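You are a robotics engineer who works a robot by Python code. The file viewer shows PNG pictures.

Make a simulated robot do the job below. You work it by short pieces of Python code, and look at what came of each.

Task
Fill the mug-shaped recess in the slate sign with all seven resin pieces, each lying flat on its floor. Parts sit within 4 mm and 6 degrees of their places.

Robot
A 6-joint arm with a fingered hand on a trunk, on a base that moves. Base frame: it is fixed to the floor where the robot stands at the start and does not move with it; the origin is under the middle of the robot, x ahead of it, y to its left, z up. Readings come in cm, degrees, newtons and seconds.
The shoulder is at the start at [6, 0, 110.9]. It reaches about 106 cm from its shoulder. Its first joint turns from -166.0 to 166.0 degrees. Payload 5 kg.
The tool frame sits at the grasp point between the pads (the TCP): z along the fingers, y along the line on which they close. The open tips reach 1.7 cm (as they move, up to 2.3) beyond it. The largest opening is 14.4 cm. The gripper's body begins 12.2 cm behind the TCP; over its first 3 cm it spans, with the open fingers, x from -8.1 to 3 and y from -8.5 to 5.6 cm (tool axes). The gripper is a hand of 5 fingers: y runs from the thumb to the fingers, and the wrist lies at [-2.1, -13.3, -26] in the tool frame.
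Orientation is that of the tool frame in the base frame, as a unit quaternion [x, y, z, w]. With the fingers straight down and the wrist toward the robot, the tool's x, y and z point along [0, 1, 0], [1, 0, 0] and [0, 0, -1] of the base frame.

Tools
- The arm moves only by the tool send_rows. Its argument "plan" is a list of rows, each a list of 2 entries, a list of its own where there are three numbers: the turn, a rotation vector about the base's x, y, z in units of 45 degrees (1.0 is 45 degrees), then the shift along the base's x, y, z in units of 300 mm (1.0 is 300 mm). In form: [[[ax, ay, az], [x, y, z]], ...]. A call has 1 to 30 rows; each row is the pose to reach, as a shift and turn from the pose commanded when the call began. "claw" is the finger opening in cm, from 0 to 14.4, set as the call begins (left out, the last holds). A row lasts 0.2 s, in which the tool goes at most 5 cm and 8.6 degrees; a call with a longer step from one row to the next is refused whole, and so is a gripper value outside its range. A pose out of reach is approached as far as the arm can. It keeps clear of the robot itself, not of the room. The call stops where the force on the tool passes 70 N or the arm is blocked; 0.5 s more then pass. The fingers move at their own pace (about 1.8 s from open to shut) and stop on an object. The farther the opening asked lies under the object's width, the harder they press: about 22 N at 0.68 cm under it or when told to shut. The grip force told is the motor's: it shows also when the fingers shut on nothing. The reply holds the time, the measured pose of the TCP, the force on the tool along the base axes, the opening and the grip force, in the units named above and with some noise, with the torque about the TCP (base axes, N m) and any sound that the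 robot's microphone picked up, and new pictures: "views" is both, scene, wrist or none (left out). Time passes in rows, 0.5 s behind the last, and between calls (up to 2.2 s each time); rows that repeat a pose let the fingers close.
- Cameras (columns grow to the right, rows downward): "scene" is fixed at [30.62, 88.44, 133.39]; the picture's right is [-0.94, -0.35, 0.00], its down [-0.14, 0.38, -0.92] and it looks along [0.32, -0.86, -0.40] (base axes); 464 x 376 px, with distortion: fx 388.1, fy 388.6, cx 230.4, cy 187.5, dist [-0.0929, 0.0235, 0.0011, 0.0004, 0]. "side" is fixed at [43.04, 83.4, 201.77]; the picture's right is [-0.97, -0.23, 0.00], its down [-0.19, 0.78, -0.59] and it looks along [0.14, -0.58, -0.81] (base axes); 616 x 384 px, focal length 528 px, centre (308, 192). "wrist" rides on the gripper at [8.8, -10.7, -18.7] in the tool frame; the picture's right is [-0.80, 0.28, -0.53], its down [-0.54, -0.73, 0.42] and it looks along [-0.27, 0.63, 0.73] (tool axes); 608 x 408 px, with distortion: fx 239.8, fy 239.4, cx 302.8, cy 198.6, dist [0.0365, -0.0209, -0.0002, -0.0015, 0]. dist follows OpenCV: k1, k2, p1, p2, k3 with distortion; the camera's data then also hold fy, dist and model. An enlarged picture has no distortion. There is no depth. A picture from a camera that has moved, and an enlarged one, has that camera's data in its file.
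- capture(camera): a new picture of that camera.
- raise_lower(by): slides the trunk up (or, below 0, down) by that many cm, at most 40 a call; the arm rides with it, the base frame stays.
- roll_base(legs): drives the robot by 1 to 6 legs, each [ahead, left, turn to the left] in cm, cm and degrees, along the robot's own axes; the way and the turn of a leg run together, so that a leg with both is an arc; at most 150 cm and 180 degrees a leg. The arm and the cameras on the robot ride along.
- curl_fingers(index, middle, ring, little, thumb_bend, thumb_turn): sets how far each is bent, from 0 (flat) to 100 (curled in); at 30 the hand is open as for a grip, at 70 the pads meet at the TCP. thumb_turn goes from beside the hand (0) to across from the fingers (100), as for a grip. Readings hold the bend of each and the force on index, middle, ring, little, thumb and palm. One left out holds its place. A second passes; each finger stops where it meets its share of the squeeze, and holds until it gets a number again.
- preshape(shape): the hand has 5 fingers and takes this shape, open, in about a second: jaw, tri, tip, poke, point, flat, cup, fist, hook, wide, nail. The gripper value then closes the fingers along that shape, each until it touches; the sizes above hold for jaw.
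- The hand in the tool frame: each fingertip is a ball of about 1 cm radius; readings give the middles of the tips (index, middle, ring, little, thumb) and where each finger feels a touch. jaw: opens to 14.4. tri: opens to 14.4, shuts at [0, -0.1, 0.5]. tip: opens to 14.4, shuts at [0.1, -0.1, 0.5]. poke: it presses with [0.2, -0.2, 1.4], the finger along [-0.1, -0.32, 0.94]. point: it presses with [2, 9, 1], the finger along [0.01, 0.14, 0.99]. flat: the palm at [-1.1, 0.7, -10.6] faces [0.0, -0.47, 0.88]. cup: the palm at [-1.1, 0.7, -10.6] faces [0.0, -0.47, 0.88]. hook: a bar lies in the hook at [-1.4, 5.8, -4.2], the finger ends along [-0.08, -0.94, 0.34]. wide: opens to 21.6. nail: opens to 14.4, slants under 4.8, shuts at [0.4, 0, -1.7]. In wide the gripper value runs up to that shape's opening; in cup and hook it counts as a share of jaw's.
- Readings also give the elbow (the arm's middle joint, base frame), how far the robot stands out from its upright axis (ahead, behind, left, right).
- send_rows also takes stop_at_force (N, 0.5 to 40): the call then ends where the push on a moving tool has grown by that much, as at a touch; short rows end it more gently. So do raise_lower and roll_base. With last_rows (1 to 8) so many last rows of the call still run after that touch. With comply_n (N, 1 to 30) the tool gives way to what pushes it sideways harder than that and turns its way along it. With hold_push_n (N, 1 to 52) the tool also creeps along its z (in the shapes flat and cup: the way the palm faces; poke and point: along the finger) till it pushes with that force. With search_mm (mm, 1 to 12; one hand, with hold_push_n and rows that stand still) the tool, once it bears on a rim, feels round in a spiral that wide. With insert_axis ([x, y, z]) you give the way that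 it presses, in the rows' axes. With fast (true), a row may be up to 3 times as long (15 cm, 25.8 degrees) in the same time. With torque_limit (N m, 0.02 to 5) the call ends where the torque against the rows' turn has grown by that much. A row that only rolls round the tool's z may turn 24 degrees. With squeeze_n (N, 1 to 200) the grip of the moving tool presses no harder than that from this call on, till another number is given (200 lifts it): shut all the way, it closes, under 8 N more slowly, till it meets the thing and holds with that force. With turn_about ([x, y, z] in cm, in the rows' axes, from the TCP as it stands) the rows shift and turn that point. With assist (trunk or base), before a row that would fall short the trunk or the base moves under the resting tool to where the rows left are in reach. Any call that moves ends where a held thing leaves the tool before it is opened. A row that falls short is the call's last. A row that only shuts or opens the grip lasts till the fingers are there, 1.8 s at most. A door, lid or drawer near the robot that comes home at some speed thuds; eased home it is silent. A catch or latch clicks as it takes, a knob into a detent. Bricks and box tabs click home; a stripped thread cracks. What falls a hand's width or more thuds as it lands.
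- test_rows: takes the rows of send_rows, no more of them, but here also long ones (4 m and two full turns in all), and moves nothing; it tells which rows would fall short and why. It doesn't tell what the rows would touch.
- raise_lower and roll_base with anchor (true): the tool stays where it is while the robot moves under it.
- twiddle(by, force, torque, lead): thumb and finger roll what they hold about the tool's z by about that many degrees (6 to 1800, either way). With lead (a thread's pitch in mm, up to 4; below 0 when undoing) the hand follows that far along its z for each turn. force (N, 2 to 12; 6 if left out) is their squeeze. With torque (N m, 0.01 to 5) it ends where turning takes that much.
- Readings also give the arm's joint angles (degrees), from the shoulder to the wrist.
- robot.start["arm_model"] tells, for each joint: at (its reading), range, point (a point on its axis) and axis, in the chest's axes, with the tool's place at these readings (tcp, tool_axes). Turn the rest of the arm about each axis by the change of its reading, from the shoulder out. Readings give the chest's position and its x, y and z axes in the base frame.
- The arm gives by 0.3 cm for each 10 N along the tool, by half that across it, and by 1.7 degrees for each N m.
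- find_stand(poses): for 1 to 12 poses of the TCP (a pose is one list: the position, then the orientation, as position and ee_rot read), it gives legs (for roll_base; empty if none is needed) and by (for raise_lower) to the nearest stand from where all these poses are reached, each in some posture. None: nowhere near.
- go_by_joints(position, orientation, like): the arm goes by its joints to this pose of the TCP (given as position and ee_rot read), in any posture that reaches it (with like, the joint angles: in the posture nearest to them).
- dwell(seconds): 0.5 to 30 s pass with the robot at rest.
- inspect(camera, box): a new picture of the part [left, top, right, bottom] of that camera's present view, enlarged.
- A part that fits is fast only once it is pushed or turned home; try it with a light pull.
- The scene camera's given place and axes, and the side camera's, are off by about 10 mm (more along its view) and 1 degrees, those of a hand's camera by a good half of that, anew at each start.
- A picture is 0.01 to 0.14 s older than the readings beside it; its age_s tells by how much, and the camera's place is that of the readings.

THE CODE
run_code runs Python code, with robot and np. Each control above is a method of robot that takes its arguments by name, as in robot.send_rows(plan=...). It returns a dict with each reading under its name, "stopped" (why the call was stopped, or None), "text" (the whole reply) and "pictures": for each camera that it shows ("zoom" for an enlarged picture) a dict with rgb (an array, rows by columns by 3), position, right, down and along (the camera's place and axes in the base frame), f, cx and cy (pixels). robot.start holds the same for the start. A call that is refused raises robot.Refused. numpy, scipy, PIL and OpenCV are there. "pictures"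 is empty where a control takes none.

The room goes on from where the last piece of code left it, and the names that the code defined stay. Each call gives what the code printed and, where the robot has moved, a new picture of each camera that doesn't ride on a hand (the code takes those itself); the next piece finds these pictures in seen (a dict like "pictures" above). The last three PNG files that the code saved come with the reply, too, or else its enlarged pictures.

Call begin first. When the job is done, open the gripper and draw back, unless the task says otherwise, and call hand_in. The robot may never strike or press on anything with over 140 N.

Request:
begin()

```text
The code runs in /workdir/runs/start0.
clock: 0.0
position: [46.64, -22.84, 116.14]
ee_rot: [0.707, 0.707, 0.0, 0.0]
ft_force: [0.0, -0.5, 0.3]
moment: [-0.03, 0.01, -0.01]
opening: 14.34
gripper_force: 0.0
shape: jaw
bend: [30.0, 30.0, 30.0, 30.0, 30.0, 97.0]
finger forces: [0.0, 0.0, 0.1, 0.0, 0.0, 0.1]
fingertips: [[0.95, 8.12, 0.54], [-1.57, 8.26, 0.57], [-3.93, 8.32, 0.0], [-6.03, 8.07, -2.63], [-0.06, -8.36, 0.28]]
joint angles: [42.4, -12.9, 0.0, 114.1, 13.2, 63.0, -72.2]
elbow: [3.05, 2.84, 145.97]
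trunk travel left (down, up): [-51.8, 7.2]
robot x, y, heading: [-0.23, 0.24, -0.3]
stands out: [57.4, 31.9, 31.9, 31.9]
chest position: [0.04, 0.1, 110.92]
chest axes: [[1.0, 0.0, -0.0003], [0.0, 1.0, 0.0001], [0.0003, -0.0001, 1.0]]
at 0 s; pictures: scene, side
```

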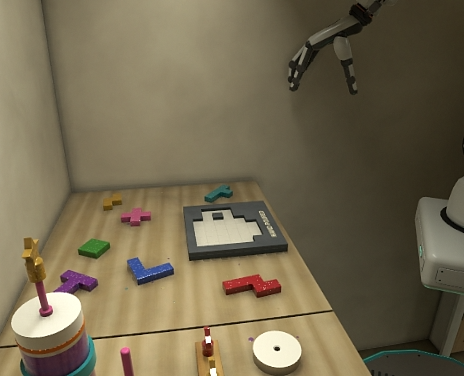

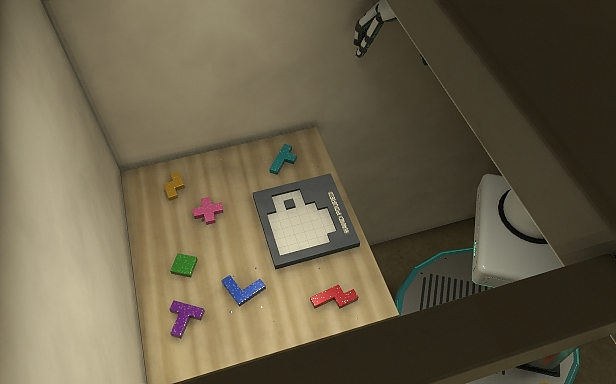

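```python
import numpy as np, cv2, json
from PIL import Image
print(robot.start.keys())
print(robot.start['arm_model'])
for k,v in robot.start['pictures'].items():
    print(k,{a:b for a,b in v.items() if a!='rgb'})
def save(p,name):
    Image.fromarray(p['rgb']).save(name)
r=robot.inspect(camera='side',box=[140,120,380,350]); z1=r['pictures']['zoom']; save(z1,'z1.png'); print({a:b for a,b in z1.items() if a!='rgb'}, z1['rgb'].shape)
r=robot.inspect(camera='side',box=[240,160,370,280]); z2=r['pictures']['zoom']; save(z2,'z2.png'); print({a:b for a,b in z2.items() if a!='rgb'}, z2['rgb'].shape)
r=robot.capture(camera='wrist'); w=r['pictures']['wrist']; save(w,'w.png'); print({a:b for a,b in w.items() if a!='rgb'}); print(r['text'])
```

```text
dict_keys(['stopped', 'text', 'clock', 'position', 'ee_rot', 'ft_force', 'moment', 'opening', 'gripper_force', 'shape', 'bend', 'finger forces', 'fingertips', 'joint angles', 'elbow', 'trunk travel left (down, up)', 'robot x, y, heading', 'stands out', 'chest position', 'chest axes', 'pictures', 'arm_model'])
{'at': [42.45, -12.87, 0.0, 114.08, 13.18, 62.97, -72.15], 'range': [[-164.0, 164.0], [-84.0, 118.0], [0.0, 0.0], [2.0, 147.0], [-164.0, 164.0], [-164.0, 164.0], [-172.0, 172.0]], 'point': [[5.97, 0.01, -17.14], [5.97, 0.01, 0.03], [4.22, 1.6, 10.37], [2.96, 2.75, 35.38], [13.02, -6.45, 36.67], [33.22, -24.92, 31.25], [37.43, -24.92, 25.66]], 'axis': [[0.0003, -0.0001, -1.0], [0.6749, 0.7379, 0.0001], [0.0, 0.0, 0.0], [0.6749, 0.7379, 0.0001], [0.7239, -0.662, -0.1942], [0.9594, 0.2651, 0.0967], [0.6019, -0.0003, -0.7985]], 'slides': [False, False, False, False, False, False, False], 'tcp': [46.56, -22.8, 5.24], 'tool_axes': [[0.0003, 1.0, -0.0002], [1.0, -0.0003, 0.0002], [0.0002, -0.0002, -1.0]]}
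scene {'position': array([ 30.62,  88.44, 133.39]), 'right': array([-0.9379, -0.347 ,  0.    ]), 'down': array([-0.1392,  0.3762, -0.916 ]), 'along': array([ 0.3178, -0.8591, -0.4012]), 'f': 388.1, 'cx': 230.4, 'cy': 187.5, 'fy': 388.6, 'dist': array([-0.0929,  0.0235,  0.0011,  0.0004,  0.    ]), 'model': 'radial', 'age_s': 0.043}
wrist {'position': array([ 35.95, -14.12, 134.82]), 'right': array([ 0.2828, -0.7968,  0.534 ]), 'down': array([-0.7266, -0.5414, -0.423 ]), 'along': array([ 0.6261, -0.2684, -0.7321]), 'f': 239.8, 'cx': 302.8, 'cy': 198.6, 'fy': 239.4, 'dist': array([ 0.0365, -0.0209, -0.0002, -0.0015,  0.    ]), 'model': 'radial', 'age_s': 0.025}
side {'position': array([ 43.04,  83.4 , 201.77]), 'right': array([-0.9723, -0.2338,  0.    ]), 'down': array([-0.1883,  0.7832, -0.5926]), 'along': array([ 0.1385, -0.5762, -0.8055]), 'f': 527.5, 'cx': 308.0, 'cy': 192.0, 'age_s': 0.036}
{'position': array([ 43.04,  83.4 , 201.77]), 'right': array([-0.9723, -0.2338,  0.    ]), 'down': array([-0.1883,  0.7832, -0.5926]), 'along': array([ 0.1385, -0.5762, -0.8055]), 'f': 880.7, 'cx': 388.1, 'cy': 120.2, 'age_s': 0.036} (384, 616, 3)
{'position': array([ 43.04,  83.4 , 201.77]), 'right': array([-0.9723, -0.2338,  0.    ]), 'down': array([-0.1883,  0.7832, -0.5926]), 'along': array([ 0.1385, -0.5762, -0.8055]), 'f': 1688.1, 'cx': 317.6, 'cy': 102.4, 'age_s': 0.036} (384, 616, 3)
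{'position': array([ 35.95, -14.12, 134.82]), 'right': array([ 0.2828, -0.7968,  0.534 ]), 'down': array([-0.7266, -0.5414, -0.423 ]), 'along': array([ 0.6261, -0.2684, -0.7321]), 'f': 239.8, 'cx': 302.8, 'cy': 198.6, 'fy': 239.4, 'dist': array([ 0.0365, -0.0209, -0.0002, -0.0015,  0.    ]), 'model': 'radial', 'age_s': 0.025}
taken
at 0 s; pictures: z1.png, z2.png, w.png
```

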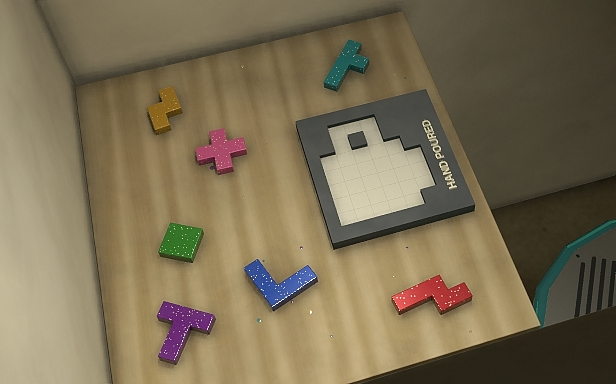

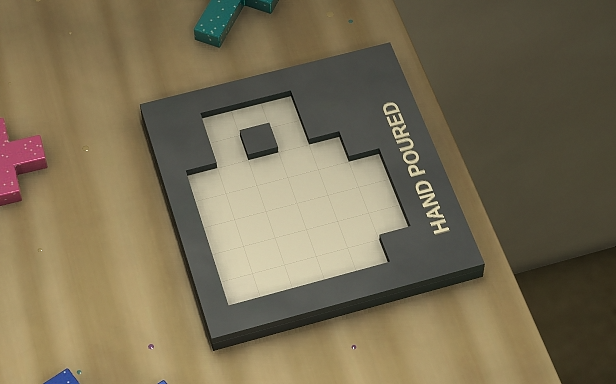

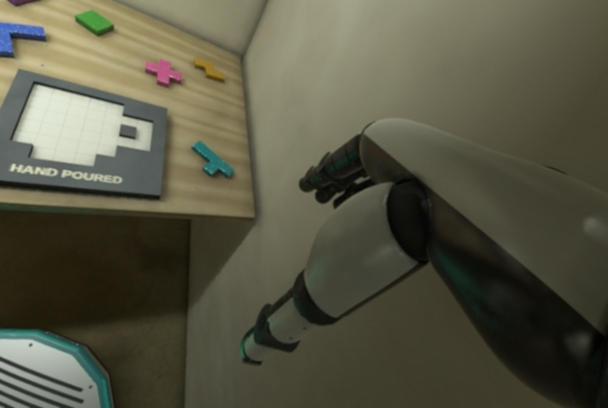

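```python
r=robot.inspect(camera='scene',box=[50,170,300,320]); s1=r['pictures']['zoom']; save(s1,'s1.png'); print({a:b for a,b in s1.items() if a!='rgb'}, s1['rgb'].shape)
r=robot.inspect(camera='wrist',box=[0,0,280,230]); w1=r['pictures']['zoom']; save(w1,'w1.png'); print({a:b for a,b in w1.items() if a!='rgb'}, w1['rgb'].shape)
r=robot.inspect(camera='scene',box=[170,180,300,270]); s2=r['pictures']['zoom']; save(s2,'s2.png'); print({a:b for a,b in s2.items() if a!='rgb'}, s2['rgb'].shape)
```

```text
{'position': array([ 30.62,  88.44, 133.39]), 'right': array([-0.9379, -0.347 ,  0.    ]), 'down': array([-0.1392,  0.3762, -0.916 ]), 'along': array([ 0.3178, -0.8591, -0.4012]), 'f': 702.2, 'cx': 336.4, 'cy': 83.0, 'age_s': 0.043} (380, 464, 3)
{'position': array([ 35.95, -14.12, 134.82]), 'right': array([ 0.2828, -0.7968,  0.534 ]), 'down': array([-0.7266, -0.5414, -0.423 ]), 'along': array([ 0.6261, -0.2684, -0.7321]), 'f': 415.7, 'cx': 577.0, 'cy': 354.9, 'age_s': 0.025} (410, 608, 3)
{'position': array([ 30.62,  88.44, 133.39]), 'right': array([-0.9379, -0.347 ,  0.    ]), 'down': array([-0.1392,  0.3762, -0.916 ]), 'along': array([ 0.3178, -0.8591, -0.4012]), 'f': 1376.1, 'cx': 215.5, 'cy': 56.5, 'age_s': 0.043} (380, 464, 3)
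at 0 s; pictures: s1.png, w1.png, s2.png
```

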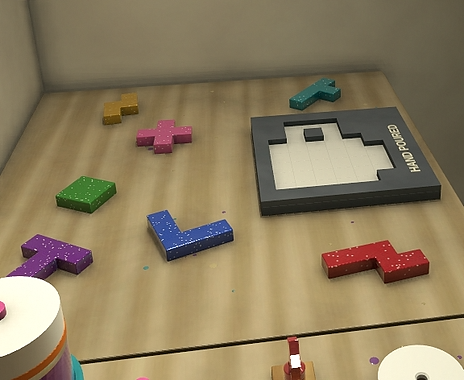

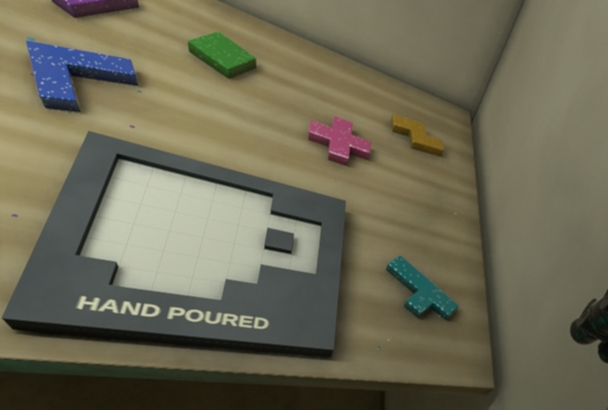

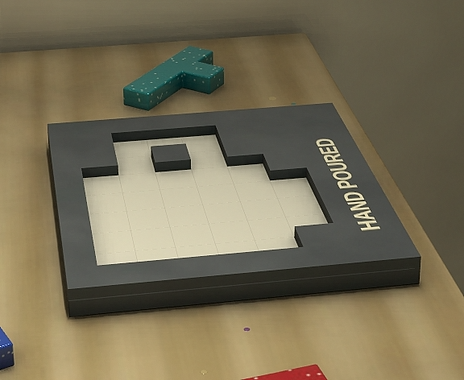

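```python
def ray(p,u,v):
    if 'dist' in p:
        K=np.array([[p['f'],0,p['cx']],[0,p.get('fy',p['f']),p['cy']],[0,0,1]])
        x,y=cv2.undistortPoints(np.array([[[u,v]]],float),K,np.array(p['dist']))[0,0]
    else:
        x=(u-p['cx'])/p['f']; y=(v-p['cy'])/p['f']
    d=x*p['right']+y*p['down']+p['along']
    return np.array(p['position'],float), d/np.linalg.norm(d)
def tri(obs):
    A=np.zeros((3,3));b=np.zeros(3)
    for p,u,v in obs:
        o,d=ray(p,u,v); M=np.eye(3)-np.outer(d,d); A+=M; b+=M@o
    X=np.linalg.solve(A,b)
    res=[np.linalg.norm(np.cross(X-ray(*o)[0],ray(*o)[1])) for o in obs]
    return X.round(2),np.round(res,2)
def onz(p,u,v,z):
    o,d=ray(p,u,v); return o+d*(z-o[2])/d[2]
def proj(p,X):
    X=np.atleast_2d(np.array(X,float))-p['position']
    c=np.stack([X@p['right'],X@p['down'],X@p['along']],1)
    x=c[:,0]/c[:,2];y=c[:,1]/c[:,2]
    if 'dist' in p:
        k1,k2,p1,p2,k3=p['dist']; r2=x*x+y*y; k=1+k1*r2+k2*r2**2+k3*r2**3
        x,y=x*k+2*p1*x*y+p2*(r2+2*x*x), y*k+p1*(r2+2*y*y)+2*p2*x*y
    return np.stack([x*p['f']+p['cx'],y*p.get('fy',p['f'])+p['cy']],1)
for o in [[(z2,140,104),(s2,48,124),(w1,346,201)],[(z2,390,43),(s2,332,103),(w1,333,348)],[(z2,484,263),(s2,420,256),(w1,3,319)],[(z2,211,338),(s2,65,290),(w1,89,131)]]:
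    print(tri(o),tri(o[:2]),tri([o[0],o[2]]))
```

```text
(array([75.88,  5.75, 87.57]), array([1.21, 1.24, 0.41])) (array([76.95,  3.43, 85.53]), array([0.95, 0.95])) (array([76.48,  5.97, 87.81]), array([0.63, 0.63]))
(array([56.95, -5.12, 87.8 ]), array([1.18, 1.48, 0.53])) (array([57.4 , -7.92, 85.56]), array([1.04, 1.04])) (array([57.52, -4.94, 88.49]), array([0.48, 0.48]))
(array([45.44, 14.39, 87.68]), array([0.95, 1.23, 0.44])) (array([45.54, 12.47, 85.75]), array([0.87, 0.87])) (array([45.97, 14.38, 88.29]), array([0.33, 0.33]))
(array([64.48, 25.52, 87.53]), array([0.89, 0.96, 0.34])) (array([65.18, 23.9 , 85.64]), array([0.67, 0.67])) (array([64.87, 25.63, 87.91]), array([0.44, 0.44]))
at 0 s; pictures: none, as the robot has not moved
```

```python
def ortho(p,z,x0,x1,y0,y1,s=10,grid=True):
    # picture: up = +x, left = +y
    H=int((x1-x0)*s);W=int((y1-y0)*s)
    xs=x1-(np.arange(H)+.5)/s; ys=y1-(np.arange(W)+.5)/s
    X,Y=np.meshgrid(xs,ys,indexing='ij')
    P=np.stack([X.ravel(),Y.ravel(),np.full(X.size,z)],1)
    uv=proj(p,P).astype(np.float32)
    im=cv2.remap(p['rgb'],uv[:,0].reshape(H,W),uv[:,1].reshape(H,W),cv2.INTER_CUBIC)
    behind=((P-p['position'])@p['along']<0).reshape(H,W); im[behind]=0
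    if grid:
        g=5 if s<25 else 1
        for x in np.arange(np.ceil(x0/g)*g,x1,g):
            r=int((x1-x)*s); cv2.line(im,(0,r),(8,r),(255,255,0),1); cv2.putText(im,str(int(x)),(10,r+4),0,.35,(255,255,0),1)
        for y in np.arange(np.ceil(y0/g)*g,y1,g):
            c=int((y1-y)*s); cv2.line(im,(c,0),(c,8),(255,255,0),1); cv2.putText(im,str(int(y)),(c-8,20),0,.35,(255,255,0),1)
    return im
Image.fromarray(ortho(z1,87.3,35,105,-25,60,11)).save('o1.png')
Image.fromarray(ortho(z2,87.3,42,80,-8,30,20)).save('o2.png')
```

```text
at 0 s; pictures: o1.png, o2.png
```

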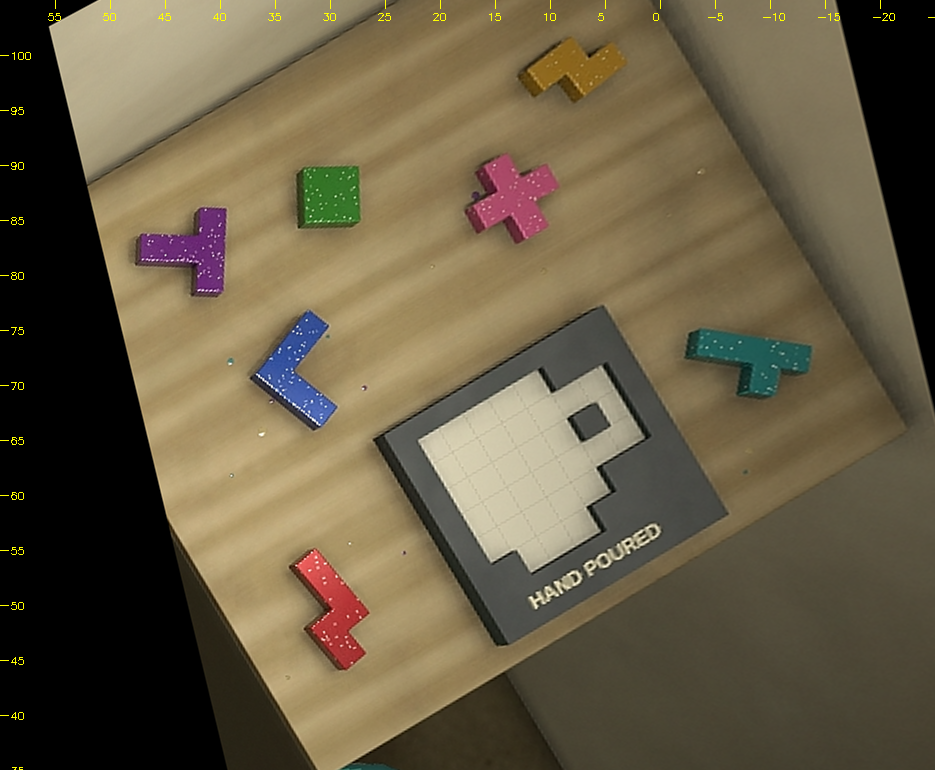

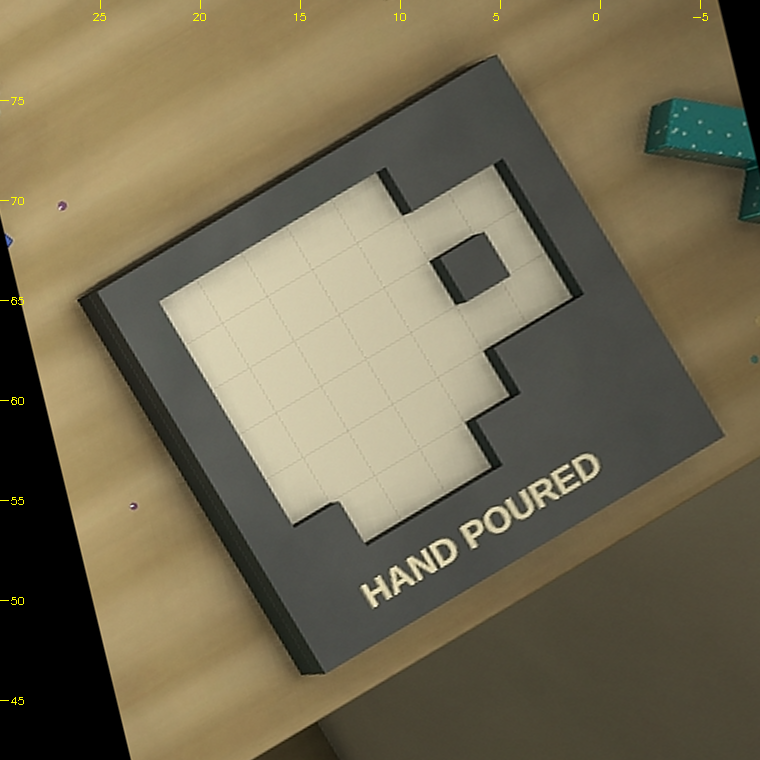

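```python
mug=["#####..","#######","#####.#","#######","#####..",".###..."]
cells={(c,r) for r,row in enumerate(mug) for c,ch in enumerate(row) if ch=='#'}
P={'N':[(0,0),(1,0),(2,0),(2,1),(3,1)],'Y':[(0,0),(1,0),(2,0),(3,0),(2,1)],'Z':[(0,0),(1,0),(1,1),(2,1)],'O':[(0,0),(1,0),(0,1),(1,1)],
'T':[(0,0),(1,0),(2,0),(1,1),(1,2)],'V':[(0,0),(1,0),(2,0),(0,1),(0,2)],'X':[(1,0),(0,1),(1,1),(2,1),(1,2)]}
def orients(c,flip):
    out={}
    for f in ([0,1] if flip else [0]):
        q=[(-a,b) if f else (a,b) for a,b in c]
        for k in range(4):
            m=min(q,key=lambda t:(t[1],t[0])); n=frozenset((a-m[0],b-m[1]) for a,b in q)
            out.setdefault(n,(f,k)); q=[(-b,a) for a,b in q]
    return out
def solve(flip):
    O={k:orients(v,flip) for k,v in P.items()}; sols=[]
    def rec(free,left,cur):
        if not left: sols.append(dict(cur)); return
        m=min(free,key=lambda t:(t[1],t[0]))
        for k in left:
            for o,fk in O[k].items():
                s={(a+m[0],b+m[1]) for a,b in o}
                if s<=free: rec(free-s,left-{k},cur+[(k,(s,fk))])
    rec(cells,set(P),[]); return sols
for flip in (0,1):
    S=solve(flip); print(flip,len(S))
    for s in S:
        print({k:v[1] for k,v in s.items()})
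        for r in range(6): print(''.join(next((k for k,v in s.items() if (c,r) in v[0]),'.') for c in range(7)))
```

```text
0 1
{'Z': (0, 0), 'T': (0, 0), 'Y': (0, 3), 'V': (0, 1), 'N': (0, 3), 'X': (0, 0), 'O': (0, 0)}
ZZTTT..
YZZTVVV
YYNTX.V
YNNXXXV
YNOOX..
.NOO...
1 1
{'Z': (0, 0), 'T': (0, 0), 'Y': (0, 3), 'V': (0, 1), 'N': (0, 3), 'X': (0, 0), 'O': (0, 0)}
ZZTTT..
YZZTVVV
YYNTX.V
YNNXXXV
YNOOX..
.NOO...
at 0 s; pictures: none, as the robot has not moved
```

```python
from scipy.spatial.transform import Rotation as Rot
import time,pickle
SOL=solve(0)[0]
R0=Rot.from_matrix(np.array([[0,1,0],[1,0,0],[0,0,-1.]]).T)
def Ryaw(a): return Rot.from_euler('z',a,degrees=True)*R0   # a = heading of tool y
last=[robot.start]
def upd(r):
    if 'position' in r: last[0]=r
    return r
def pose():
    r=last[0]; return np.array(r['position'],float),Rot.from_quat(r['ee_rot'])
def rows_to(p,R,step=4.0,astep=7.0,p0=None,Ra=None,hold=0,rv=None):
    if p0 is None: p0,Ra=pose()
    d=np.array(p,float)-p0
    if rv is None: rv=(R*Ra.inv()).as_rotvec(degrees=True)
    n=max(1,int(np.ceil(max(np.linalg.norm(d)/step,np.linalg.norm(rv)/astep))))
    rows=[[list(map(float,rv*k/n/45)),list(map(float,d*k/n/30))] for k in range(1,n+1)]
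    return rows+[rows[-1]]*hold
def brief(r):
    R=Rot.from_quat(r['ee_rot']).as_matrix()
    print('t',r['clock'],'p',r['position'],'yaw %.1f'%np.degrees(np.arctan2(R[1,1],R[0,1])),'z',R[:,2].round(3),'F',r['ft_force'],'op',r['opening'],'gf',r['gripper_force'],'stop',r['stopped'])
def move(p,R=None,step=4.0,astep=7.0,hold=0,quiet=False,**kw):
    if R is None: R=pose()[1]
    while True:
        rows=rows_to(p,R,step,astep,hold=hold)
        r=upd(robot.send_rows(plan=rows[:30],**kw))
        if len(rows)-hold<=30 or r['stopped']: break
    if not quiet: brief(r)
    return r
def test(p,R):
    r=robot.test_rows(plan=rows_to(p,R,8,15)); return r
r=upd(robot.dwell(seconds=0.5)); print(r['text'])
for i in range(4): r=upd(robot.dwell(seconds=0.5)); print(r['position'],r['ee_rot'],r['robot x, y, heading'],r['joint angles'])
r=test([60,10,105],Ryaw(0)); print(r)
```

```text
clock: 0.5
position: [46.64, -22.84, 116.13]
ee_rot: [0.707, 0.707, 0.0, 0.0]
ft_force: [-0.4, 0.3, 0.1]
mean force: [0.09, -0.17, -0.02]
moment: [0.0, -0.02, 0.02]
opening: 14.34
gripper_force: 0.1
shape: jaw
bend: [30.0, 30.0, 30.0, 30.0, 30.0, 97.0]
finger forces: [0.0, 0.0, 0.0, 0.0, 0.0, 0.1]
fingertips: [[0.95, 8.12, 0.54], [-1.57, 8.26, 0.57], [-3.93, 8.32, 0.0], [-6.03, 8.07, -2.63], [-0.06, -8.36, 0.28]]
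joint angles: [42.4, -12.9, 0.0, 114.1, 13.2, 63.0, -72.2]
elbow: [3.05, 2.84, 145.97]
trunk travel left (down, up): [-51.8, 7.2]
robot x, y, heading: [-0.23, 0.24, -0.3]
stands out: [57.4, 31.9, 31.9, 31.9]
chest position: [0.04, 0.1, 110.92]
chest axes: [[1.0, 0.0, -0.0003], [0.0, 1.0, 0.0001], [0.0003, -0.0001, 1.0]]
[46.64, -22.84, 116.14] [0.707, 0.707, 0.0, 0.0] [-0.23, 0.24, -0.3] [42.4, -12.9, 0.0, 114.1, 13.2, 63.0, -72.2]
[46.64, -22.84, 116.14] [0.707, 0.707, 0.0, 0.0] [-0.23, 0.24, -0.3] [42.4, -12.9, 0.0, 114.1, 13.2, 63.0, -72.2]
[46.64, -22.84, 116.14] [0.707, 0.707, 0.0, 0.0] [-0.23, 0.24, -0.3] [42.4, -12.9, 0.0, 114.1, 13.2, 63.0, -72.2]
[46.64, -22.84, 116.14] [0.707, 0.707, 0.0, 0.0] [-0.23, 0.24, -0.3] [42.4, -12.9, 0.0, 114.1, 13.2, 63.0, -72.2]
{'stopped': None, 'text': 'every row is in reach\nfingertips at the last pose, as now bent (base frame): [[68.1, 10.9, 104.4], [68.2, 8.4, 104.3], [68.2, 6.1, 104.9], [67.9, 3.9, 107.5], [51.7, 10.0, 104.6]]', 'every row is in reach': '', 'fingertips at the last pose, as now bent (base frame)': [[68.1, 10.9, 104.4], [68.2, 8.4, 104.3], [68.2, 6.1, 104.9], [67.9, 3.9, 107.5], [51.7, 10.0, 104.6]], 'pictures': {}}
at 3 s; pictures: scene, side
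```

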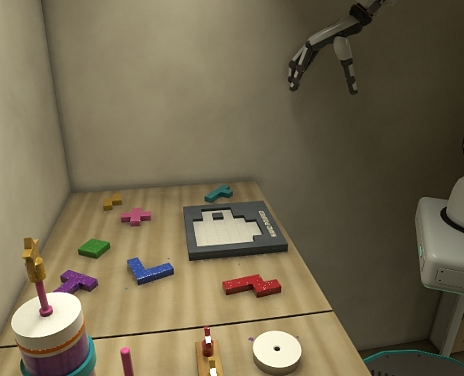

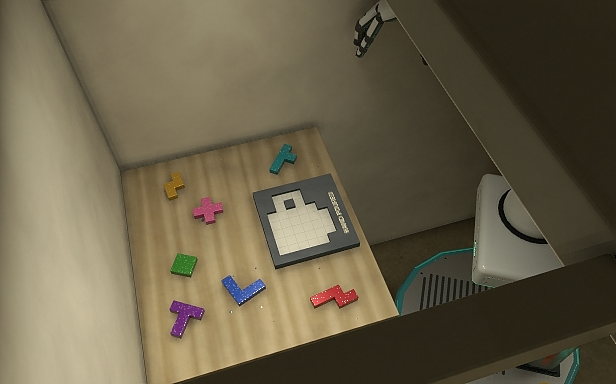

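```python
r=move([60,8,108],Ryaw(0))
r=upd(robot.preshape(shape='nail')); print(r['text'])
def stay(n=3,**kw): return upd(robot.send_rows(plan=[[[0,0,0],[0,0,0]]]*n,**kw))
for c in (6,4.8,4,3.4,2.5,1.0):
    r=stay(5,claw=c); print(c,r['opening'],r['fingertips'],r['bend'])
    if c==3.4:
        save(robot.capture(camera='wrist')['pictures']['wrist'],'a.png')
        save(robot.inspect(camera='wrist',box=[230,180,400,300])['pictures']['zoom'],'b.png')
        uv=proj(robot.start['pictures']['scene'],r['position'])[0]
        save(robot.inspect(camera='scene',box=[uv[0]-45,uv[1]-55,uv[0]+45,uv[1]+20])['pictures']['zoom'],'c.png')
```

```text
t 5.4 p [60.01, 8.14, 108.29] yaw 0.0 z [ 0.  0. -1.] F [0.4, 0.0, 0.5] op 14.39 gf 0.1 stop None
clock: 6.3
position: [60.0, 8.12, 108.32]
ee_rot: [0.708, 0.706, -0.001, 0.001]
ft_force: [-0.2, 0.0, 0.6]
moment: [-0.02, -0.01, -0.02]
opening: 13.56
gripper_force: 0.0
shape: nail
bend: [31.0, 92.0, 92.0, 93.0, 31.0, 97.0]
finger forces: [0.0, 0.0, 0.0, 0.0, 0.0, 0.0]
fingertips: [[0.15, 8.1, 0.44], [-1.22, -0.48, -6.47], [-3.67, -1.13, -7.2], [-5.16, -1.27, -8.03], [-0.06, -8.36, 0.28]]
joint angles: [-8.4, -3.8, 0.0, 116.4, -19.1, 36.0, 6.0]
elbow: [7.64, 0.22, 146.41]
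trunk travel left (down, up): [-51.8, 7.2]
robot x, y, heading: [-0.23, 0.24, -0.3]
stands out: [69.2, 31.9, 31.9, 31.9]
chest position: [0.13, 0.16, 110.92]
chest axes: [[1.0, 0.0, -0.0006], [0.0, 1.0, -0.0006], [0.0006, 0.0006, 1.0]]
6 5.98 [[-0.08, 4.0, -0.58], [-1.33, -0.53, -6.75], [-3.57, -1.02, -7.75], [-5.19, -1.23, -8.73], [0.02, -4.05, -0.75]] [58.0, 93.0, 95.0, 96.0, 48.0, 100.0]
4.8 4.53 [[0.18, 3.48, -1.55], [-1.33, -0.53, -6.75], [-3.51, -1.01, -7.85], [-5.03, -1.03, -8.84], [0.19, -3.51, -1.72]] [66.0, 93.0, 95.0, 96.0, 48.0, 100.0]
4 3.87 [[0.32, 3.0, -1.64], [-1.33, -0.53, -6.75], [-3.51, -1.01, -7.85], [-5.24, -1.19, -8.86], [0.28, -3.14, -1.83]] [70.0, 93.0, 95.0, 96.0, 48.0, 100.0]
3.4 3.13 [[0.31, 2.78, -1.46], [-1.11, -0.61, -6.69], [-3.49, -1.03, -7.74], [-5.17, -1.24, -8.71], [0.32, -2.8, -1.86]] [71.0, 93.0, 95.0, 96.0, 48.0, 100.0]
2.5 2.46 [[0.3, 2.38, -1.61], [-1.11, -0.61, -6.69], [-3.63, -0.98, -7.95], [-5.13, -1.13, -8.8], [0.29, -2.45, -1.7]] [72.0, 93.0, 95.0, 96.0, 48.0, 100.0]
1.0 0.89 [[0.35, 1.52, -1.47], [-1.11, -0.61, -6.69], [-3.52, -1.06, -7.82], [-5.1, -1.12, -8.85], [0.35, -1.57, -1.7]] [73.0, 93.0, 95.0, 96.0, 53.0, 100.0]
at 17 s; pictures: scene, side, a.png, b.png, c.png
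```

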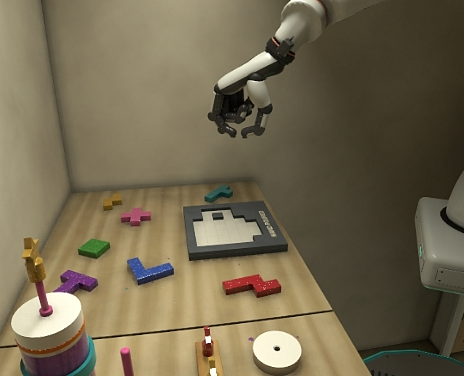

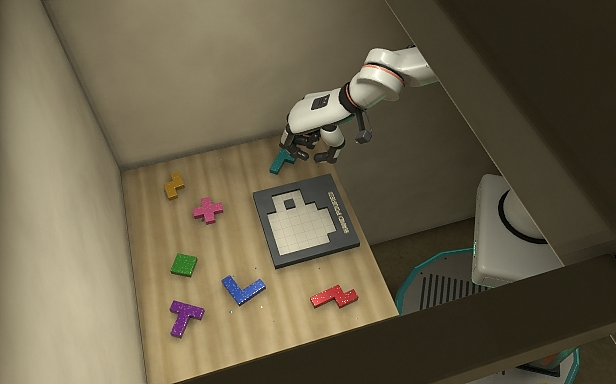

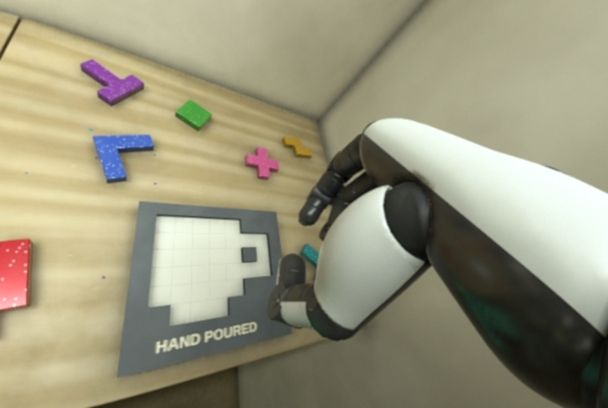

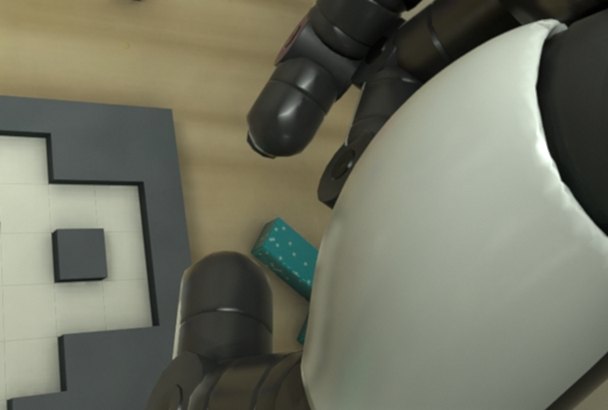

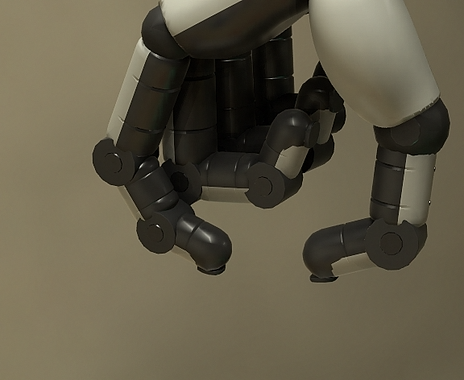

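```python
def zs(name,P3,half=(45,55,45,20),cam='scene'):
    uv=proj(robot.start['pictures'][cam],P3)[0]
    p=robot.inspect(camera=cam,box=[float(uv[0]-half[0]),float(uv[1]-half[1]),float(uv[0]+half[2]),float(uv[1]+half[3])])['pictures']['zoom']
    if name: save(p,name)
    return p
stay(3,claw=6)
r=upd(robot.preshape(shape='tip'))
for c in (9,7.8,6,5.2,4,3.4,2.5):
    r=stay(5,claw=c); print(c,r['opening'],r['fingertips'],r['bend'])
save(robot.inspect(camera='wrist',box=[230,180,400,300])['pictures']['zoom'],'b.png')
zs('c.png',r['position'])
stay(3,claw=6)
r=upd(robot.preshape(shape='tri'))
for c in (6,5.2,4,3.4,2.5):
    r=stay(6,claw=c); print(c,r['opening'],r['fingertips'],r['bend'])
zs('a.png',r['position']);
```

```text
9 8.92 [[0.01, 5.58, 0.58], [-1.24, -0.6, -6.69], [-3.52, -1.06, -7.82], [-5.15, -1.13, -8.81], [0.01, -5.64, 0.33]] [45.0, 93.0, 95.0, 96.0, 45.0, 99.0]
7.8 7.7 [[0.04, 4.95, 0.6], [-1.22, -0.47, -6.7], [-3.49, -1.04, -7.82], [-5.1, -1.24, -8.8], [0.01, -5.04, 0.39]] [48.0, 93.0, 95.0, 96.0, 49.0, 100.0]
6 6.06 [[-0.09, 3.99, 0.58], [-1.19, -0.56, -6.74], [-3.49, -1.04, -7.82], [-5.17, -1.21, -8.76], [-0.1, -4.05, 0.36]] [53.0, 93.0, 95.0, 96.0, 53.0, 100.0]
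5.2 5.24 [[-0.05, 3.59, 0.54], [-1.19, -0.56, -6.74], [-3.49, -1.04, -7.82], [-5.19, -1.11, -8.86], [-0.01, -3.76, 0.34]] [55.0, 93.0, 95.0, 96.0, 56.0, 100.0]
4 4.0 [[0.01, 2.97, 0.68], [-1.14, -0.49, -6.75], [-3.54, -1.0, -7.81], [-5.19, -1.11, -8.86], [0.0, -3.13, 0.45]] [58.0, 93.0, 95.0, 96.0, 59.0, 100.0]
3.4 3.36 [[0.08, 2.61, 0.54], [-1.26, -0.47, -6.72], [-3.54, -1.0, -7.81], [-5.12, -1.19, -8.75], [0.05, -2.79, 0.43]] [61.0, 93.0, 95.0, 96.0, 61.0, 100.0]
2.5 2.71 [[0.0, 2.17, 0.61], [-1.17, -0.6, -6.72], [-3.58, -1.01, -7.84], [-5.17, -1.1, -8.75], [0.06, -2.42, 0.32]] [63.0, 93.0, 95.0, 96.0, 63.0, 100.0]
6 6.17 [[1.28, 3.95, 0.49], [-1.22, 3.97, 0.5], [-3.58, -1.01, -7.84], [-5.17, -1.1, -8.75], [0.03, -4.29, 0.48]] [53.0, 53.0, 95.0, 96.0, 52.0, 100.0]
5.2 5.07 [[1.16, 3.62, 0.63], [-1.1, 3.62, 0.57], [-3.58, -1.01, -7.84], [-5.1, -1.1, -8.77], [0.03, -3.71, 0.52]] [55.0, 55.0, 95.0, 96.0, 56.0, 100.0]
4 4.07 [[1.24, 3.08, 0.57], [-1.23, 2.99, 0.5], [-3.58, -1.01, -7.84], [-5.1, -1.1, -8.77], [-0.01, -3.21, 0.32]] [59.0, 59.0, 95.0, 96.0, 59.0, 100.0]
3.4 3.27 [[1.21, 2.68, 0.6], [-1.15, 2.75, 0.67], [-3.5, -0.97, -7.77], [-5.2, -1.06, -8.83], [-0.03, -2.88, 0.42]] [61.0, 60.0, 95.0, 96.0, 61.0, 100.0]
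2.5 2.43 [[1.33, 2.22, 0.63], [-1.13, 2.22, 0.57], [-3.42, -1.06, -7.97], [-5.2, -1.06, -8.83], [-0.02, -2.38, 0.43]] [63.0, 63.0, 95.0, 96.0, 63.0, 100.0]
at 44 s; pictures: scene, side, b.png, c.png, a.png
```

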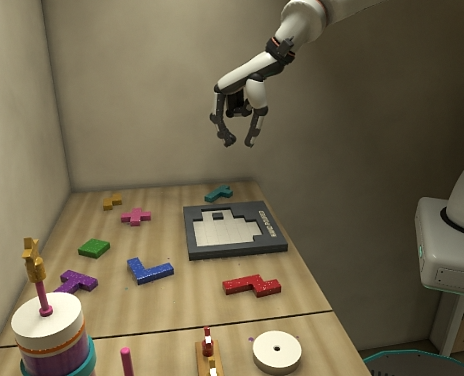

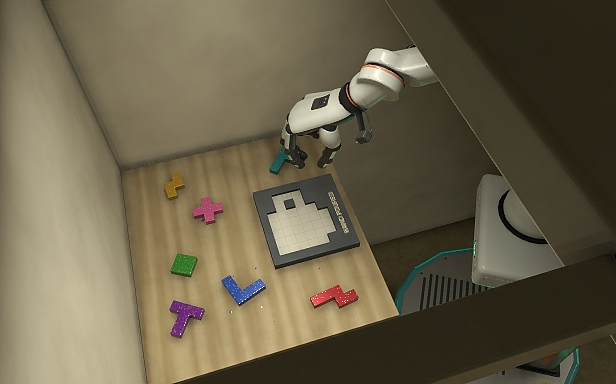

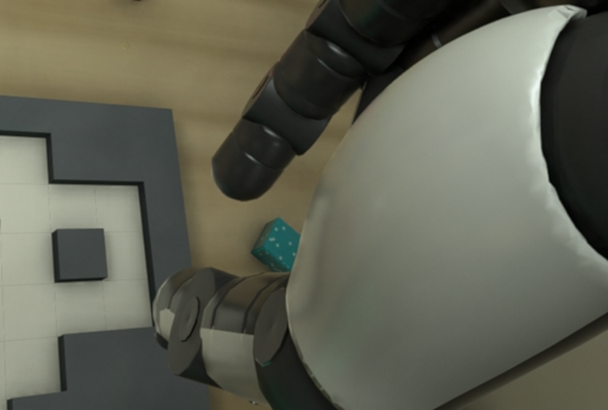

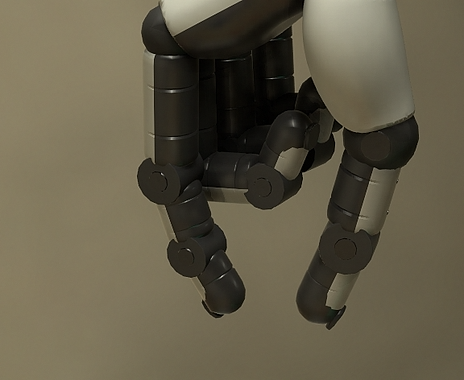

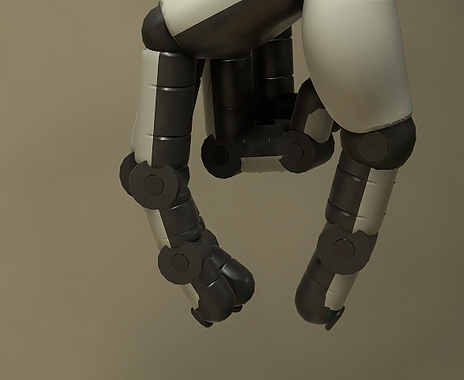

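```python
stay(3,claw=6); upd(robot.preshape(shape='tip')); stay(4,claw=10)
def wz(box,name=None):
    box=[float(max(0,box[0])),float(max(0,box[1])),float(min(608,box[2])),float(min(408,box[3]))]
    r=robot.inspect(camera='wrist',box=box); p=r['pictures']['zoom']
    p['tcp'],p['R']=pose()
    if name: save(p,name)
    return p
def wfull(name=None):
    r=robot.capture(camera='wrist'); p=r['pictures']['wrist']; p['tcp'],p['R']=pose()
    if name: save(p,name)
    return p
def wlook(P3,name=None,m=6,full=None):
    f=full or wfull(); uv=proj(f,P3)
    return wz([uv[:,0].min()-m,uv[:,1].min()-m,uv[:,0].max()+m,uv[:,1].max()+m],name)
SC=np.array([[76.5,5.9,88],[57.5,-5,88],[46,14.4,88],[64.9,25.6,88]])
Cc=SC.mean(0)
for a in (-60,-30,0,30,60,90,120):
    R=Ryaw(a); p=np.array([Cc[0],Cc[1],102])-7*R.as_matrix()[:,0]
    print(a,test(p,R)['text'].split('\n')[0])
CAL=[]
def calshot(p,R):
    move(p,R,hold=2); upd(robot.dwell(seconds=0.5))
    f=wfull(); z=wlook(SC,full=f); CAL.append((f,z)); return f,z
for a in (0,30):
    R=Ryaw(a); f,z=calshot(np.array([Cc[0],Cc[1],102])-7*R.as_matrix()[:,0],R)
    save(z,'a%d.png'%a)
save(f,'f.png')
```

```text
-60 every row is in reach
-30 every row is in reach
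0 every row is in reach
30 every row is in reach
60 every row is in reach
90 every row is in reach
120 every row is in reach
t 48.8 p [61.21, 3.31, 101.68] yaw 0.0 z [-0.001  0.001 -1.   ] F [-0.1, -0.5, 0.4] op 9.94 gf 0.0 stop None
t 51.0 p [64.67, 3.99, 101.82] yaw 30.3 z [-0.001  0.003 -1.   ] F [-0.6, -0.6, -0.2] op 9.94 gf 0.0 stop None
at 52 s; pictures: scene, side, a0.png, a30.png, f.png
```

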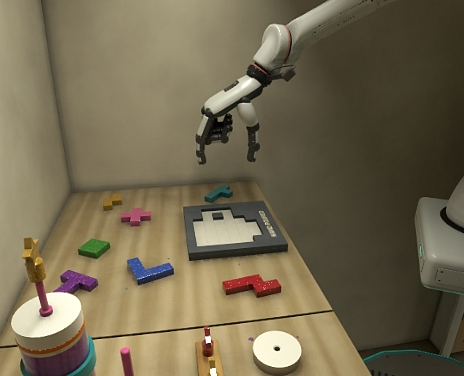

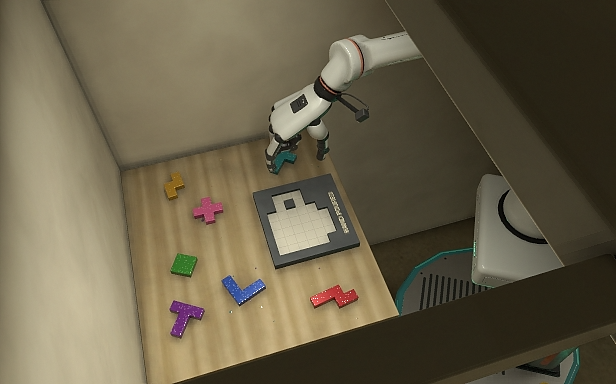

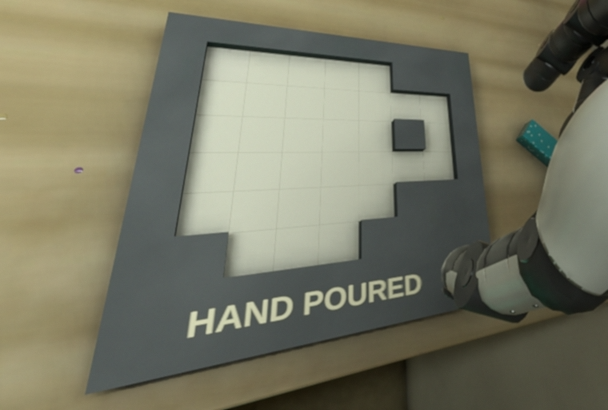

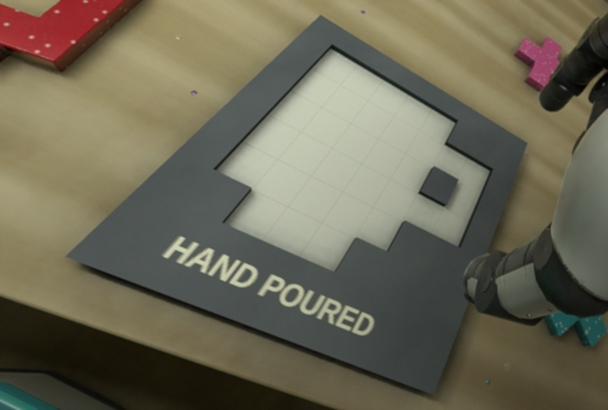

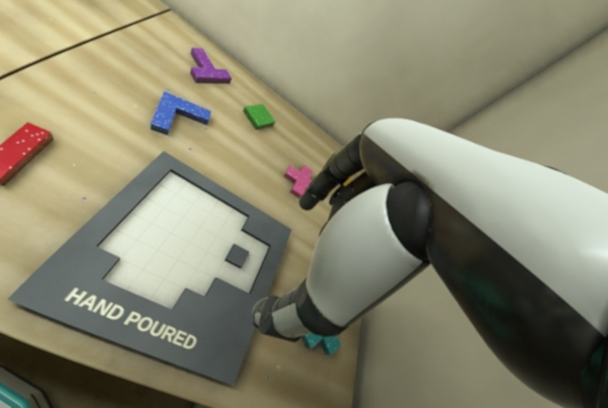

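```python
def calp(R,z,a=3,b=4):
    M=R.as_matrix(); p=np.array([Cc[0],Cc[1],0])-a*M[:,0]+b*M[:,1]; p[2]=z; return p
ims=[]
for a,zz in ((60,100),(90,102),(30,97),(-30,100),(-60,102)):
    R=Ryaw(a); f,z=calshot(calp(R,zz),R); ims.append(z['rgb']); print(last[0]['joint angles'])
def sheet(ims,name,cols=2,scale=1.0):
    h=max(i.shape[0] for i in ims); w=max(i.shape[1] for i in ims); n=len(ims); rows=(n+cols-1)//cols
    S=np.zeros((rows*h,cols*w,3),np.uint8)
    for k,i in enumerate(ims): S[k//cols*h:k//cols*h+i.shape[0],k%cols*w:k%cols*w+i.shape[1]]=i
    if scale!=1: S=cv2.resize(S,None,fx=scale,fy=scale,interpolation=cv2.INTER_AREA)
    Image.fromarray(S).save(name)
sheet(ims,'sh.png')
```

```text
t 53.2 p [65.79, 12.1, 100.14] yaw 59.6 z [-0.003  0.003 -1.   ] F [0.1, 0.6, -0.9] op 9.94 gf 0.0 stop None
[0.7, 22.1, 0.0, 96.1, 27.3, 59.0, -101.1]
t 55.2 p [64.19, 14.2, 102.04] yaw 90.2 z [ 0.004 -0.002 -1.   ] F [0.2, 0.0, -0.5] op 9.94 gf 0.1 stop None
[-0.8, 29.2, 0.0, 82.8, 14.3, 85.5, -128.0]
t 58.2 p [66.35, 9.69, 96.85] yaw 30.0 z [ 0.011  0.003 -1.   ] F [0.6, -0.3, -0.8] op 9.94 gf 0.1 stop None
[-1.2, 16.6, 0.0, 109.0, 33.8, 30.5, -69.9]
t 61.1 p [63.2, 5.56, 100.24] yaw -29.9 z [-0.004  0.002 -1.   ] F [-0.9, 0.2, 0.5] op 9.94 gf 0.1 stop None
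[-13.0, 8.5, 0.0, 114.3, -54.0, 42.5, 62.5]
t 63.1 p [60.74, 5.2, 101.94] yaw -60.2 z [ 0.003 -0.003 -1.   ] F [-0.9, -0.2, -0.5] op 9.94 gf 0.0 stop None
[-18.8, 11.6, 0.0, 107.7, -62.5, 71.2, 81.0]
at 64 s; pictures: scene, side, sh.png
```

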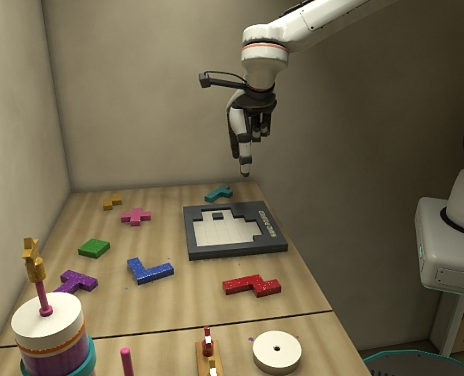

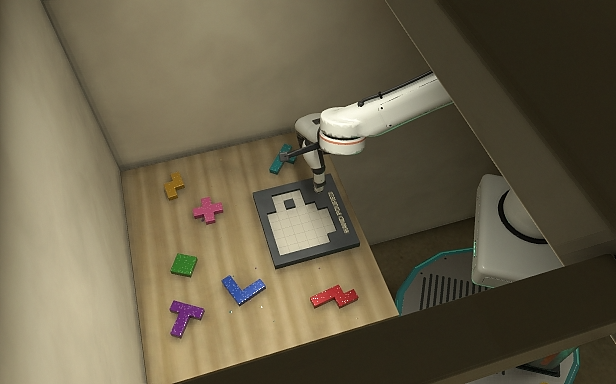

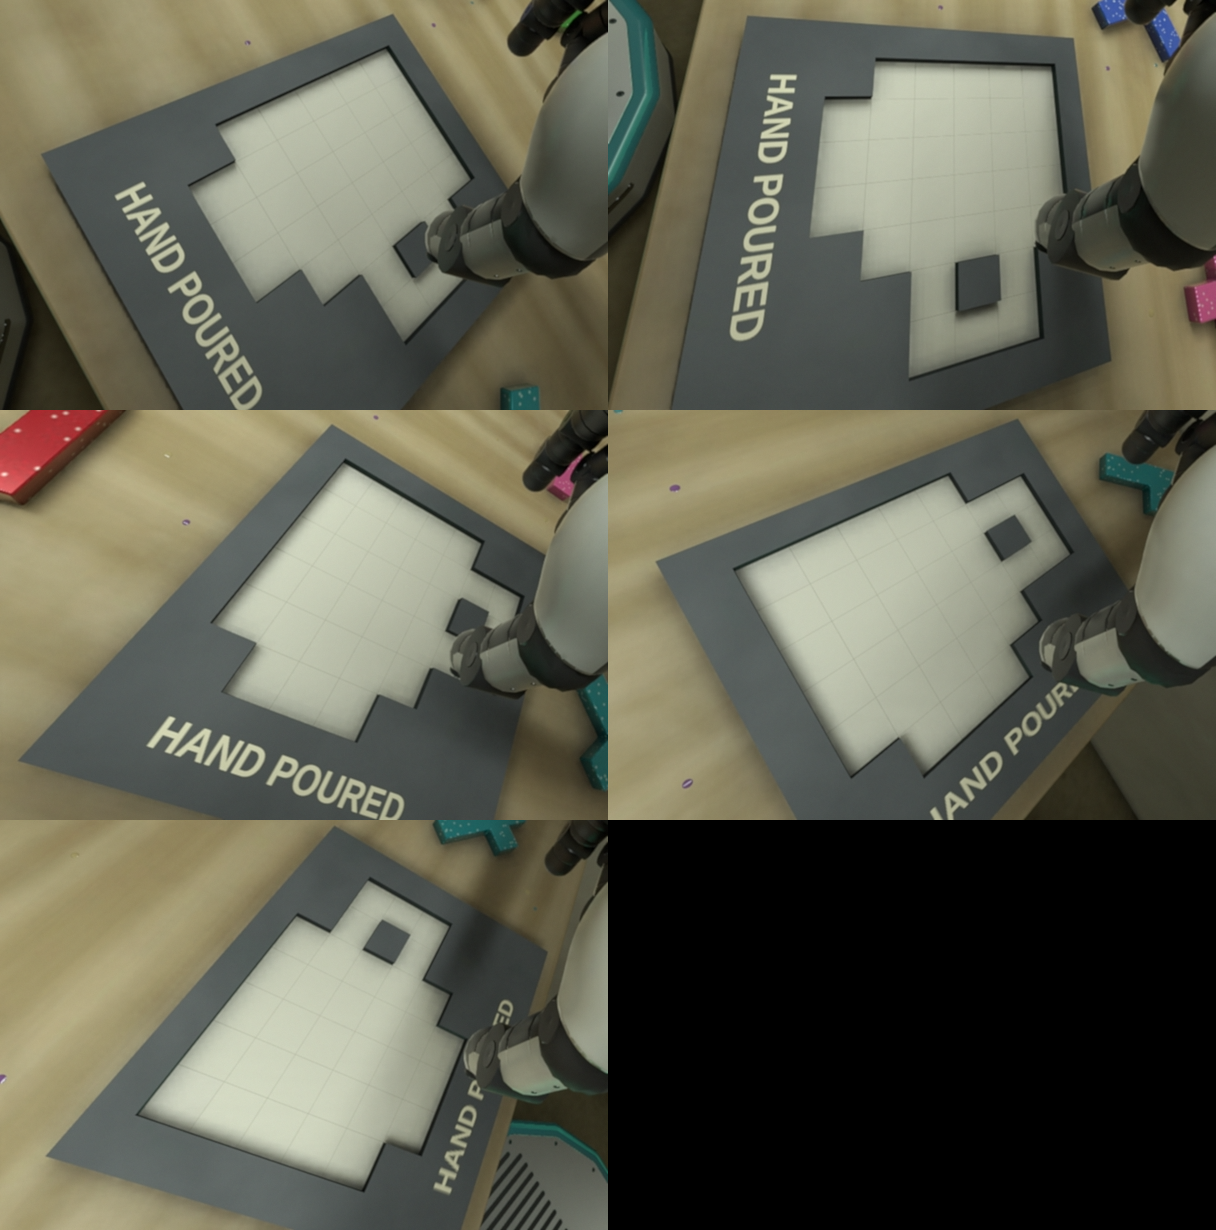

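```python
from scipy.optimize import least_squares
from scipy.ndimage import map_coordinates, gaussian_filter
obs={0:{(0,0):(207,42),(5,0):(392,62),(7,1):(451,93),(7,4):(456,179),(4,6):(359,260),(1,6):(226,276),(0,5):(175,235)},
1:{(0,0):(332,46),(5,0):(458,121),(7,1):(493,169),(7,4):(460,247),(4,6):(335,271),(1,6):(221,222),(0,5):(215,168)},
2:{(0,0):(388,46),(5,0):(473,178),(7,4):(405,343),(4,6):(257,302),(1,6):(188,185),(0,5):(216,125)},
3:{(0,0):(448,64),(7,1):(435,338),(7,4):(301,380),(4,6):(202,237),(1,6):(217,97),(0,5):(267,58)},
4:{(0,0):(345,49),(5,0):(484,131),(4,6):(357,331),(1,6):(221,281),(0,5):(211,212)},
5:{(0,0):(125,159),(5,0):(342,63),(7,1):(416,65),(7,4):(465,142),(4,6):(424,267),(1,6):(316,367),(0,5):(243,367)},
6:{(0,0):(136,294),(5,0):(297,93),(7,1):(369,58),(7,4):(452,104),(1,6):(422,334),(0,5):(364,371)}}
def corr(p,he):
    q=dict(p); M=np.stack([p['right'],p['down'],p['along']],1); M=Rot.from_matrix(M).as_matrix()
    q['position']=np.array(p['position'])+M@he[3:6]
    M2=M@Rot.from_rotvec(he[:3],degrees=True).as_matrix()
    q['right'],q['down'],q['along']=M2[:,0],M2[:,1],M2[:,2]
    return q
OUT=[(0,0),(5,0),(5,1),(7,1),(7,4),(5,4),(5,5),(4,5),(4,6),(1,6),(1,5),(0,5)]
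def offpoly(poly,g):
    # poly clockwise on screen (x right,y down); outward offset by g
    Q=np.array(poly,float); out=[]
    for i in range(len(Q)):
        a=Q[i]-Q[i-1]; b=Q[(i+1)%len(Q)]-Q[i]; a/=np.linalg.norm(a); b/=np.linalg.norm(b)
        out.append(Q[i]+g*(np.array([a[1],-a[0]])+np.array([b[1],-b[0]])))
    return np.array(out)
def s2w(uv,x,y,th,z):
    uv=np.atleast_2d(uv); t=np.radians(th); U=np.array([np.cos(t),np.sin(t)]); V=np.array([np.sin(t),-np.cos(t)])
    xy=np.array([x,y])+uv[:,:1]*U+uv[:,1:2]*V
    return np.c_[xy,np.full(len(xy),z)]
def res(v):
    he=v[:6]; x,y,th,zt,c,g=v[6:12]; O=offpoly(np.array(OUT)*c,g); r=[]
    for i,d in obs.items():
        p=corr(CAL[i][1],he)
        for k,uv in d.items(): r+=list(proj(p,s2w(O[OUT.index(k)],x,y,th,zt))[0]-uv)
    return np.r_[r,he[:3]/0.6*.5,he[3:]/0.6*.5]
f=least_squares(res,[0,0,0,0,0,0,65,22,-60,88,2.6,0.1]); print(f.x.round(3),np.sqrt(np.mean(f.fun**2)))
J=f.jac; print(np.sqrt(np.diag(np.linalg.inv(J.T@J))).round(3)); print(f.fun.round(1))
v0=f.x
```

```text
[-3.1400e-01  4.7900e-01  3.3100e-01  1.6110e+00 -3.6100e-01 -8.9800e-01
  6.4727e+01  2.2230e+01 -6.0056e+01  8.8538e+01  2.6300e+00 -4.7000e-02] 1.0587621039072963
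[0.22  0.194 0.227 0.562 0.455 0.723 0.055 0.068 0.226 0.998 0.014 0.023]
[ 1.2  1.1  0.2  1.1 -0.9  1.6  1.7 -0.   1.7 -1.1 -1.4  1.7  0.9  1.4
 -0.5 -2.4 -0.5 -1.4 -0.4 -0.6 -0.4 -0.8 -1.  -0.5  1.2 -0.5 -1.7  0.2
  0.6  0.3  1.3  0.4  0.9  2.2 -0.1  1.3  0.5  2.  -0.3  1.1 -1.6 -0.3
 -1.1 -0.9 -0.6 -1.3 -0.3 -1.2  0.  -0.2  0.8 -0.1 -0.  -1.  -0.1 -0.6
 -1.5 -0.8  0.6 -1.  -0.4 -0.8  2.5 -0.2  0.7  0.   0.2 -1.5  0.9 -0.2
  0.5 -0.7  0.9 -1.2  1.6 -1.  -1.3  1.4 -0.7  0.7  0.2 -0.8 -0.9 -0.3
 -1.9  2.1 -1.7  1.2 -0.3  0.4  0.3  1.3 -0.3 -0.7]
at 64 s; pictures: none, as the robot has not moved
```

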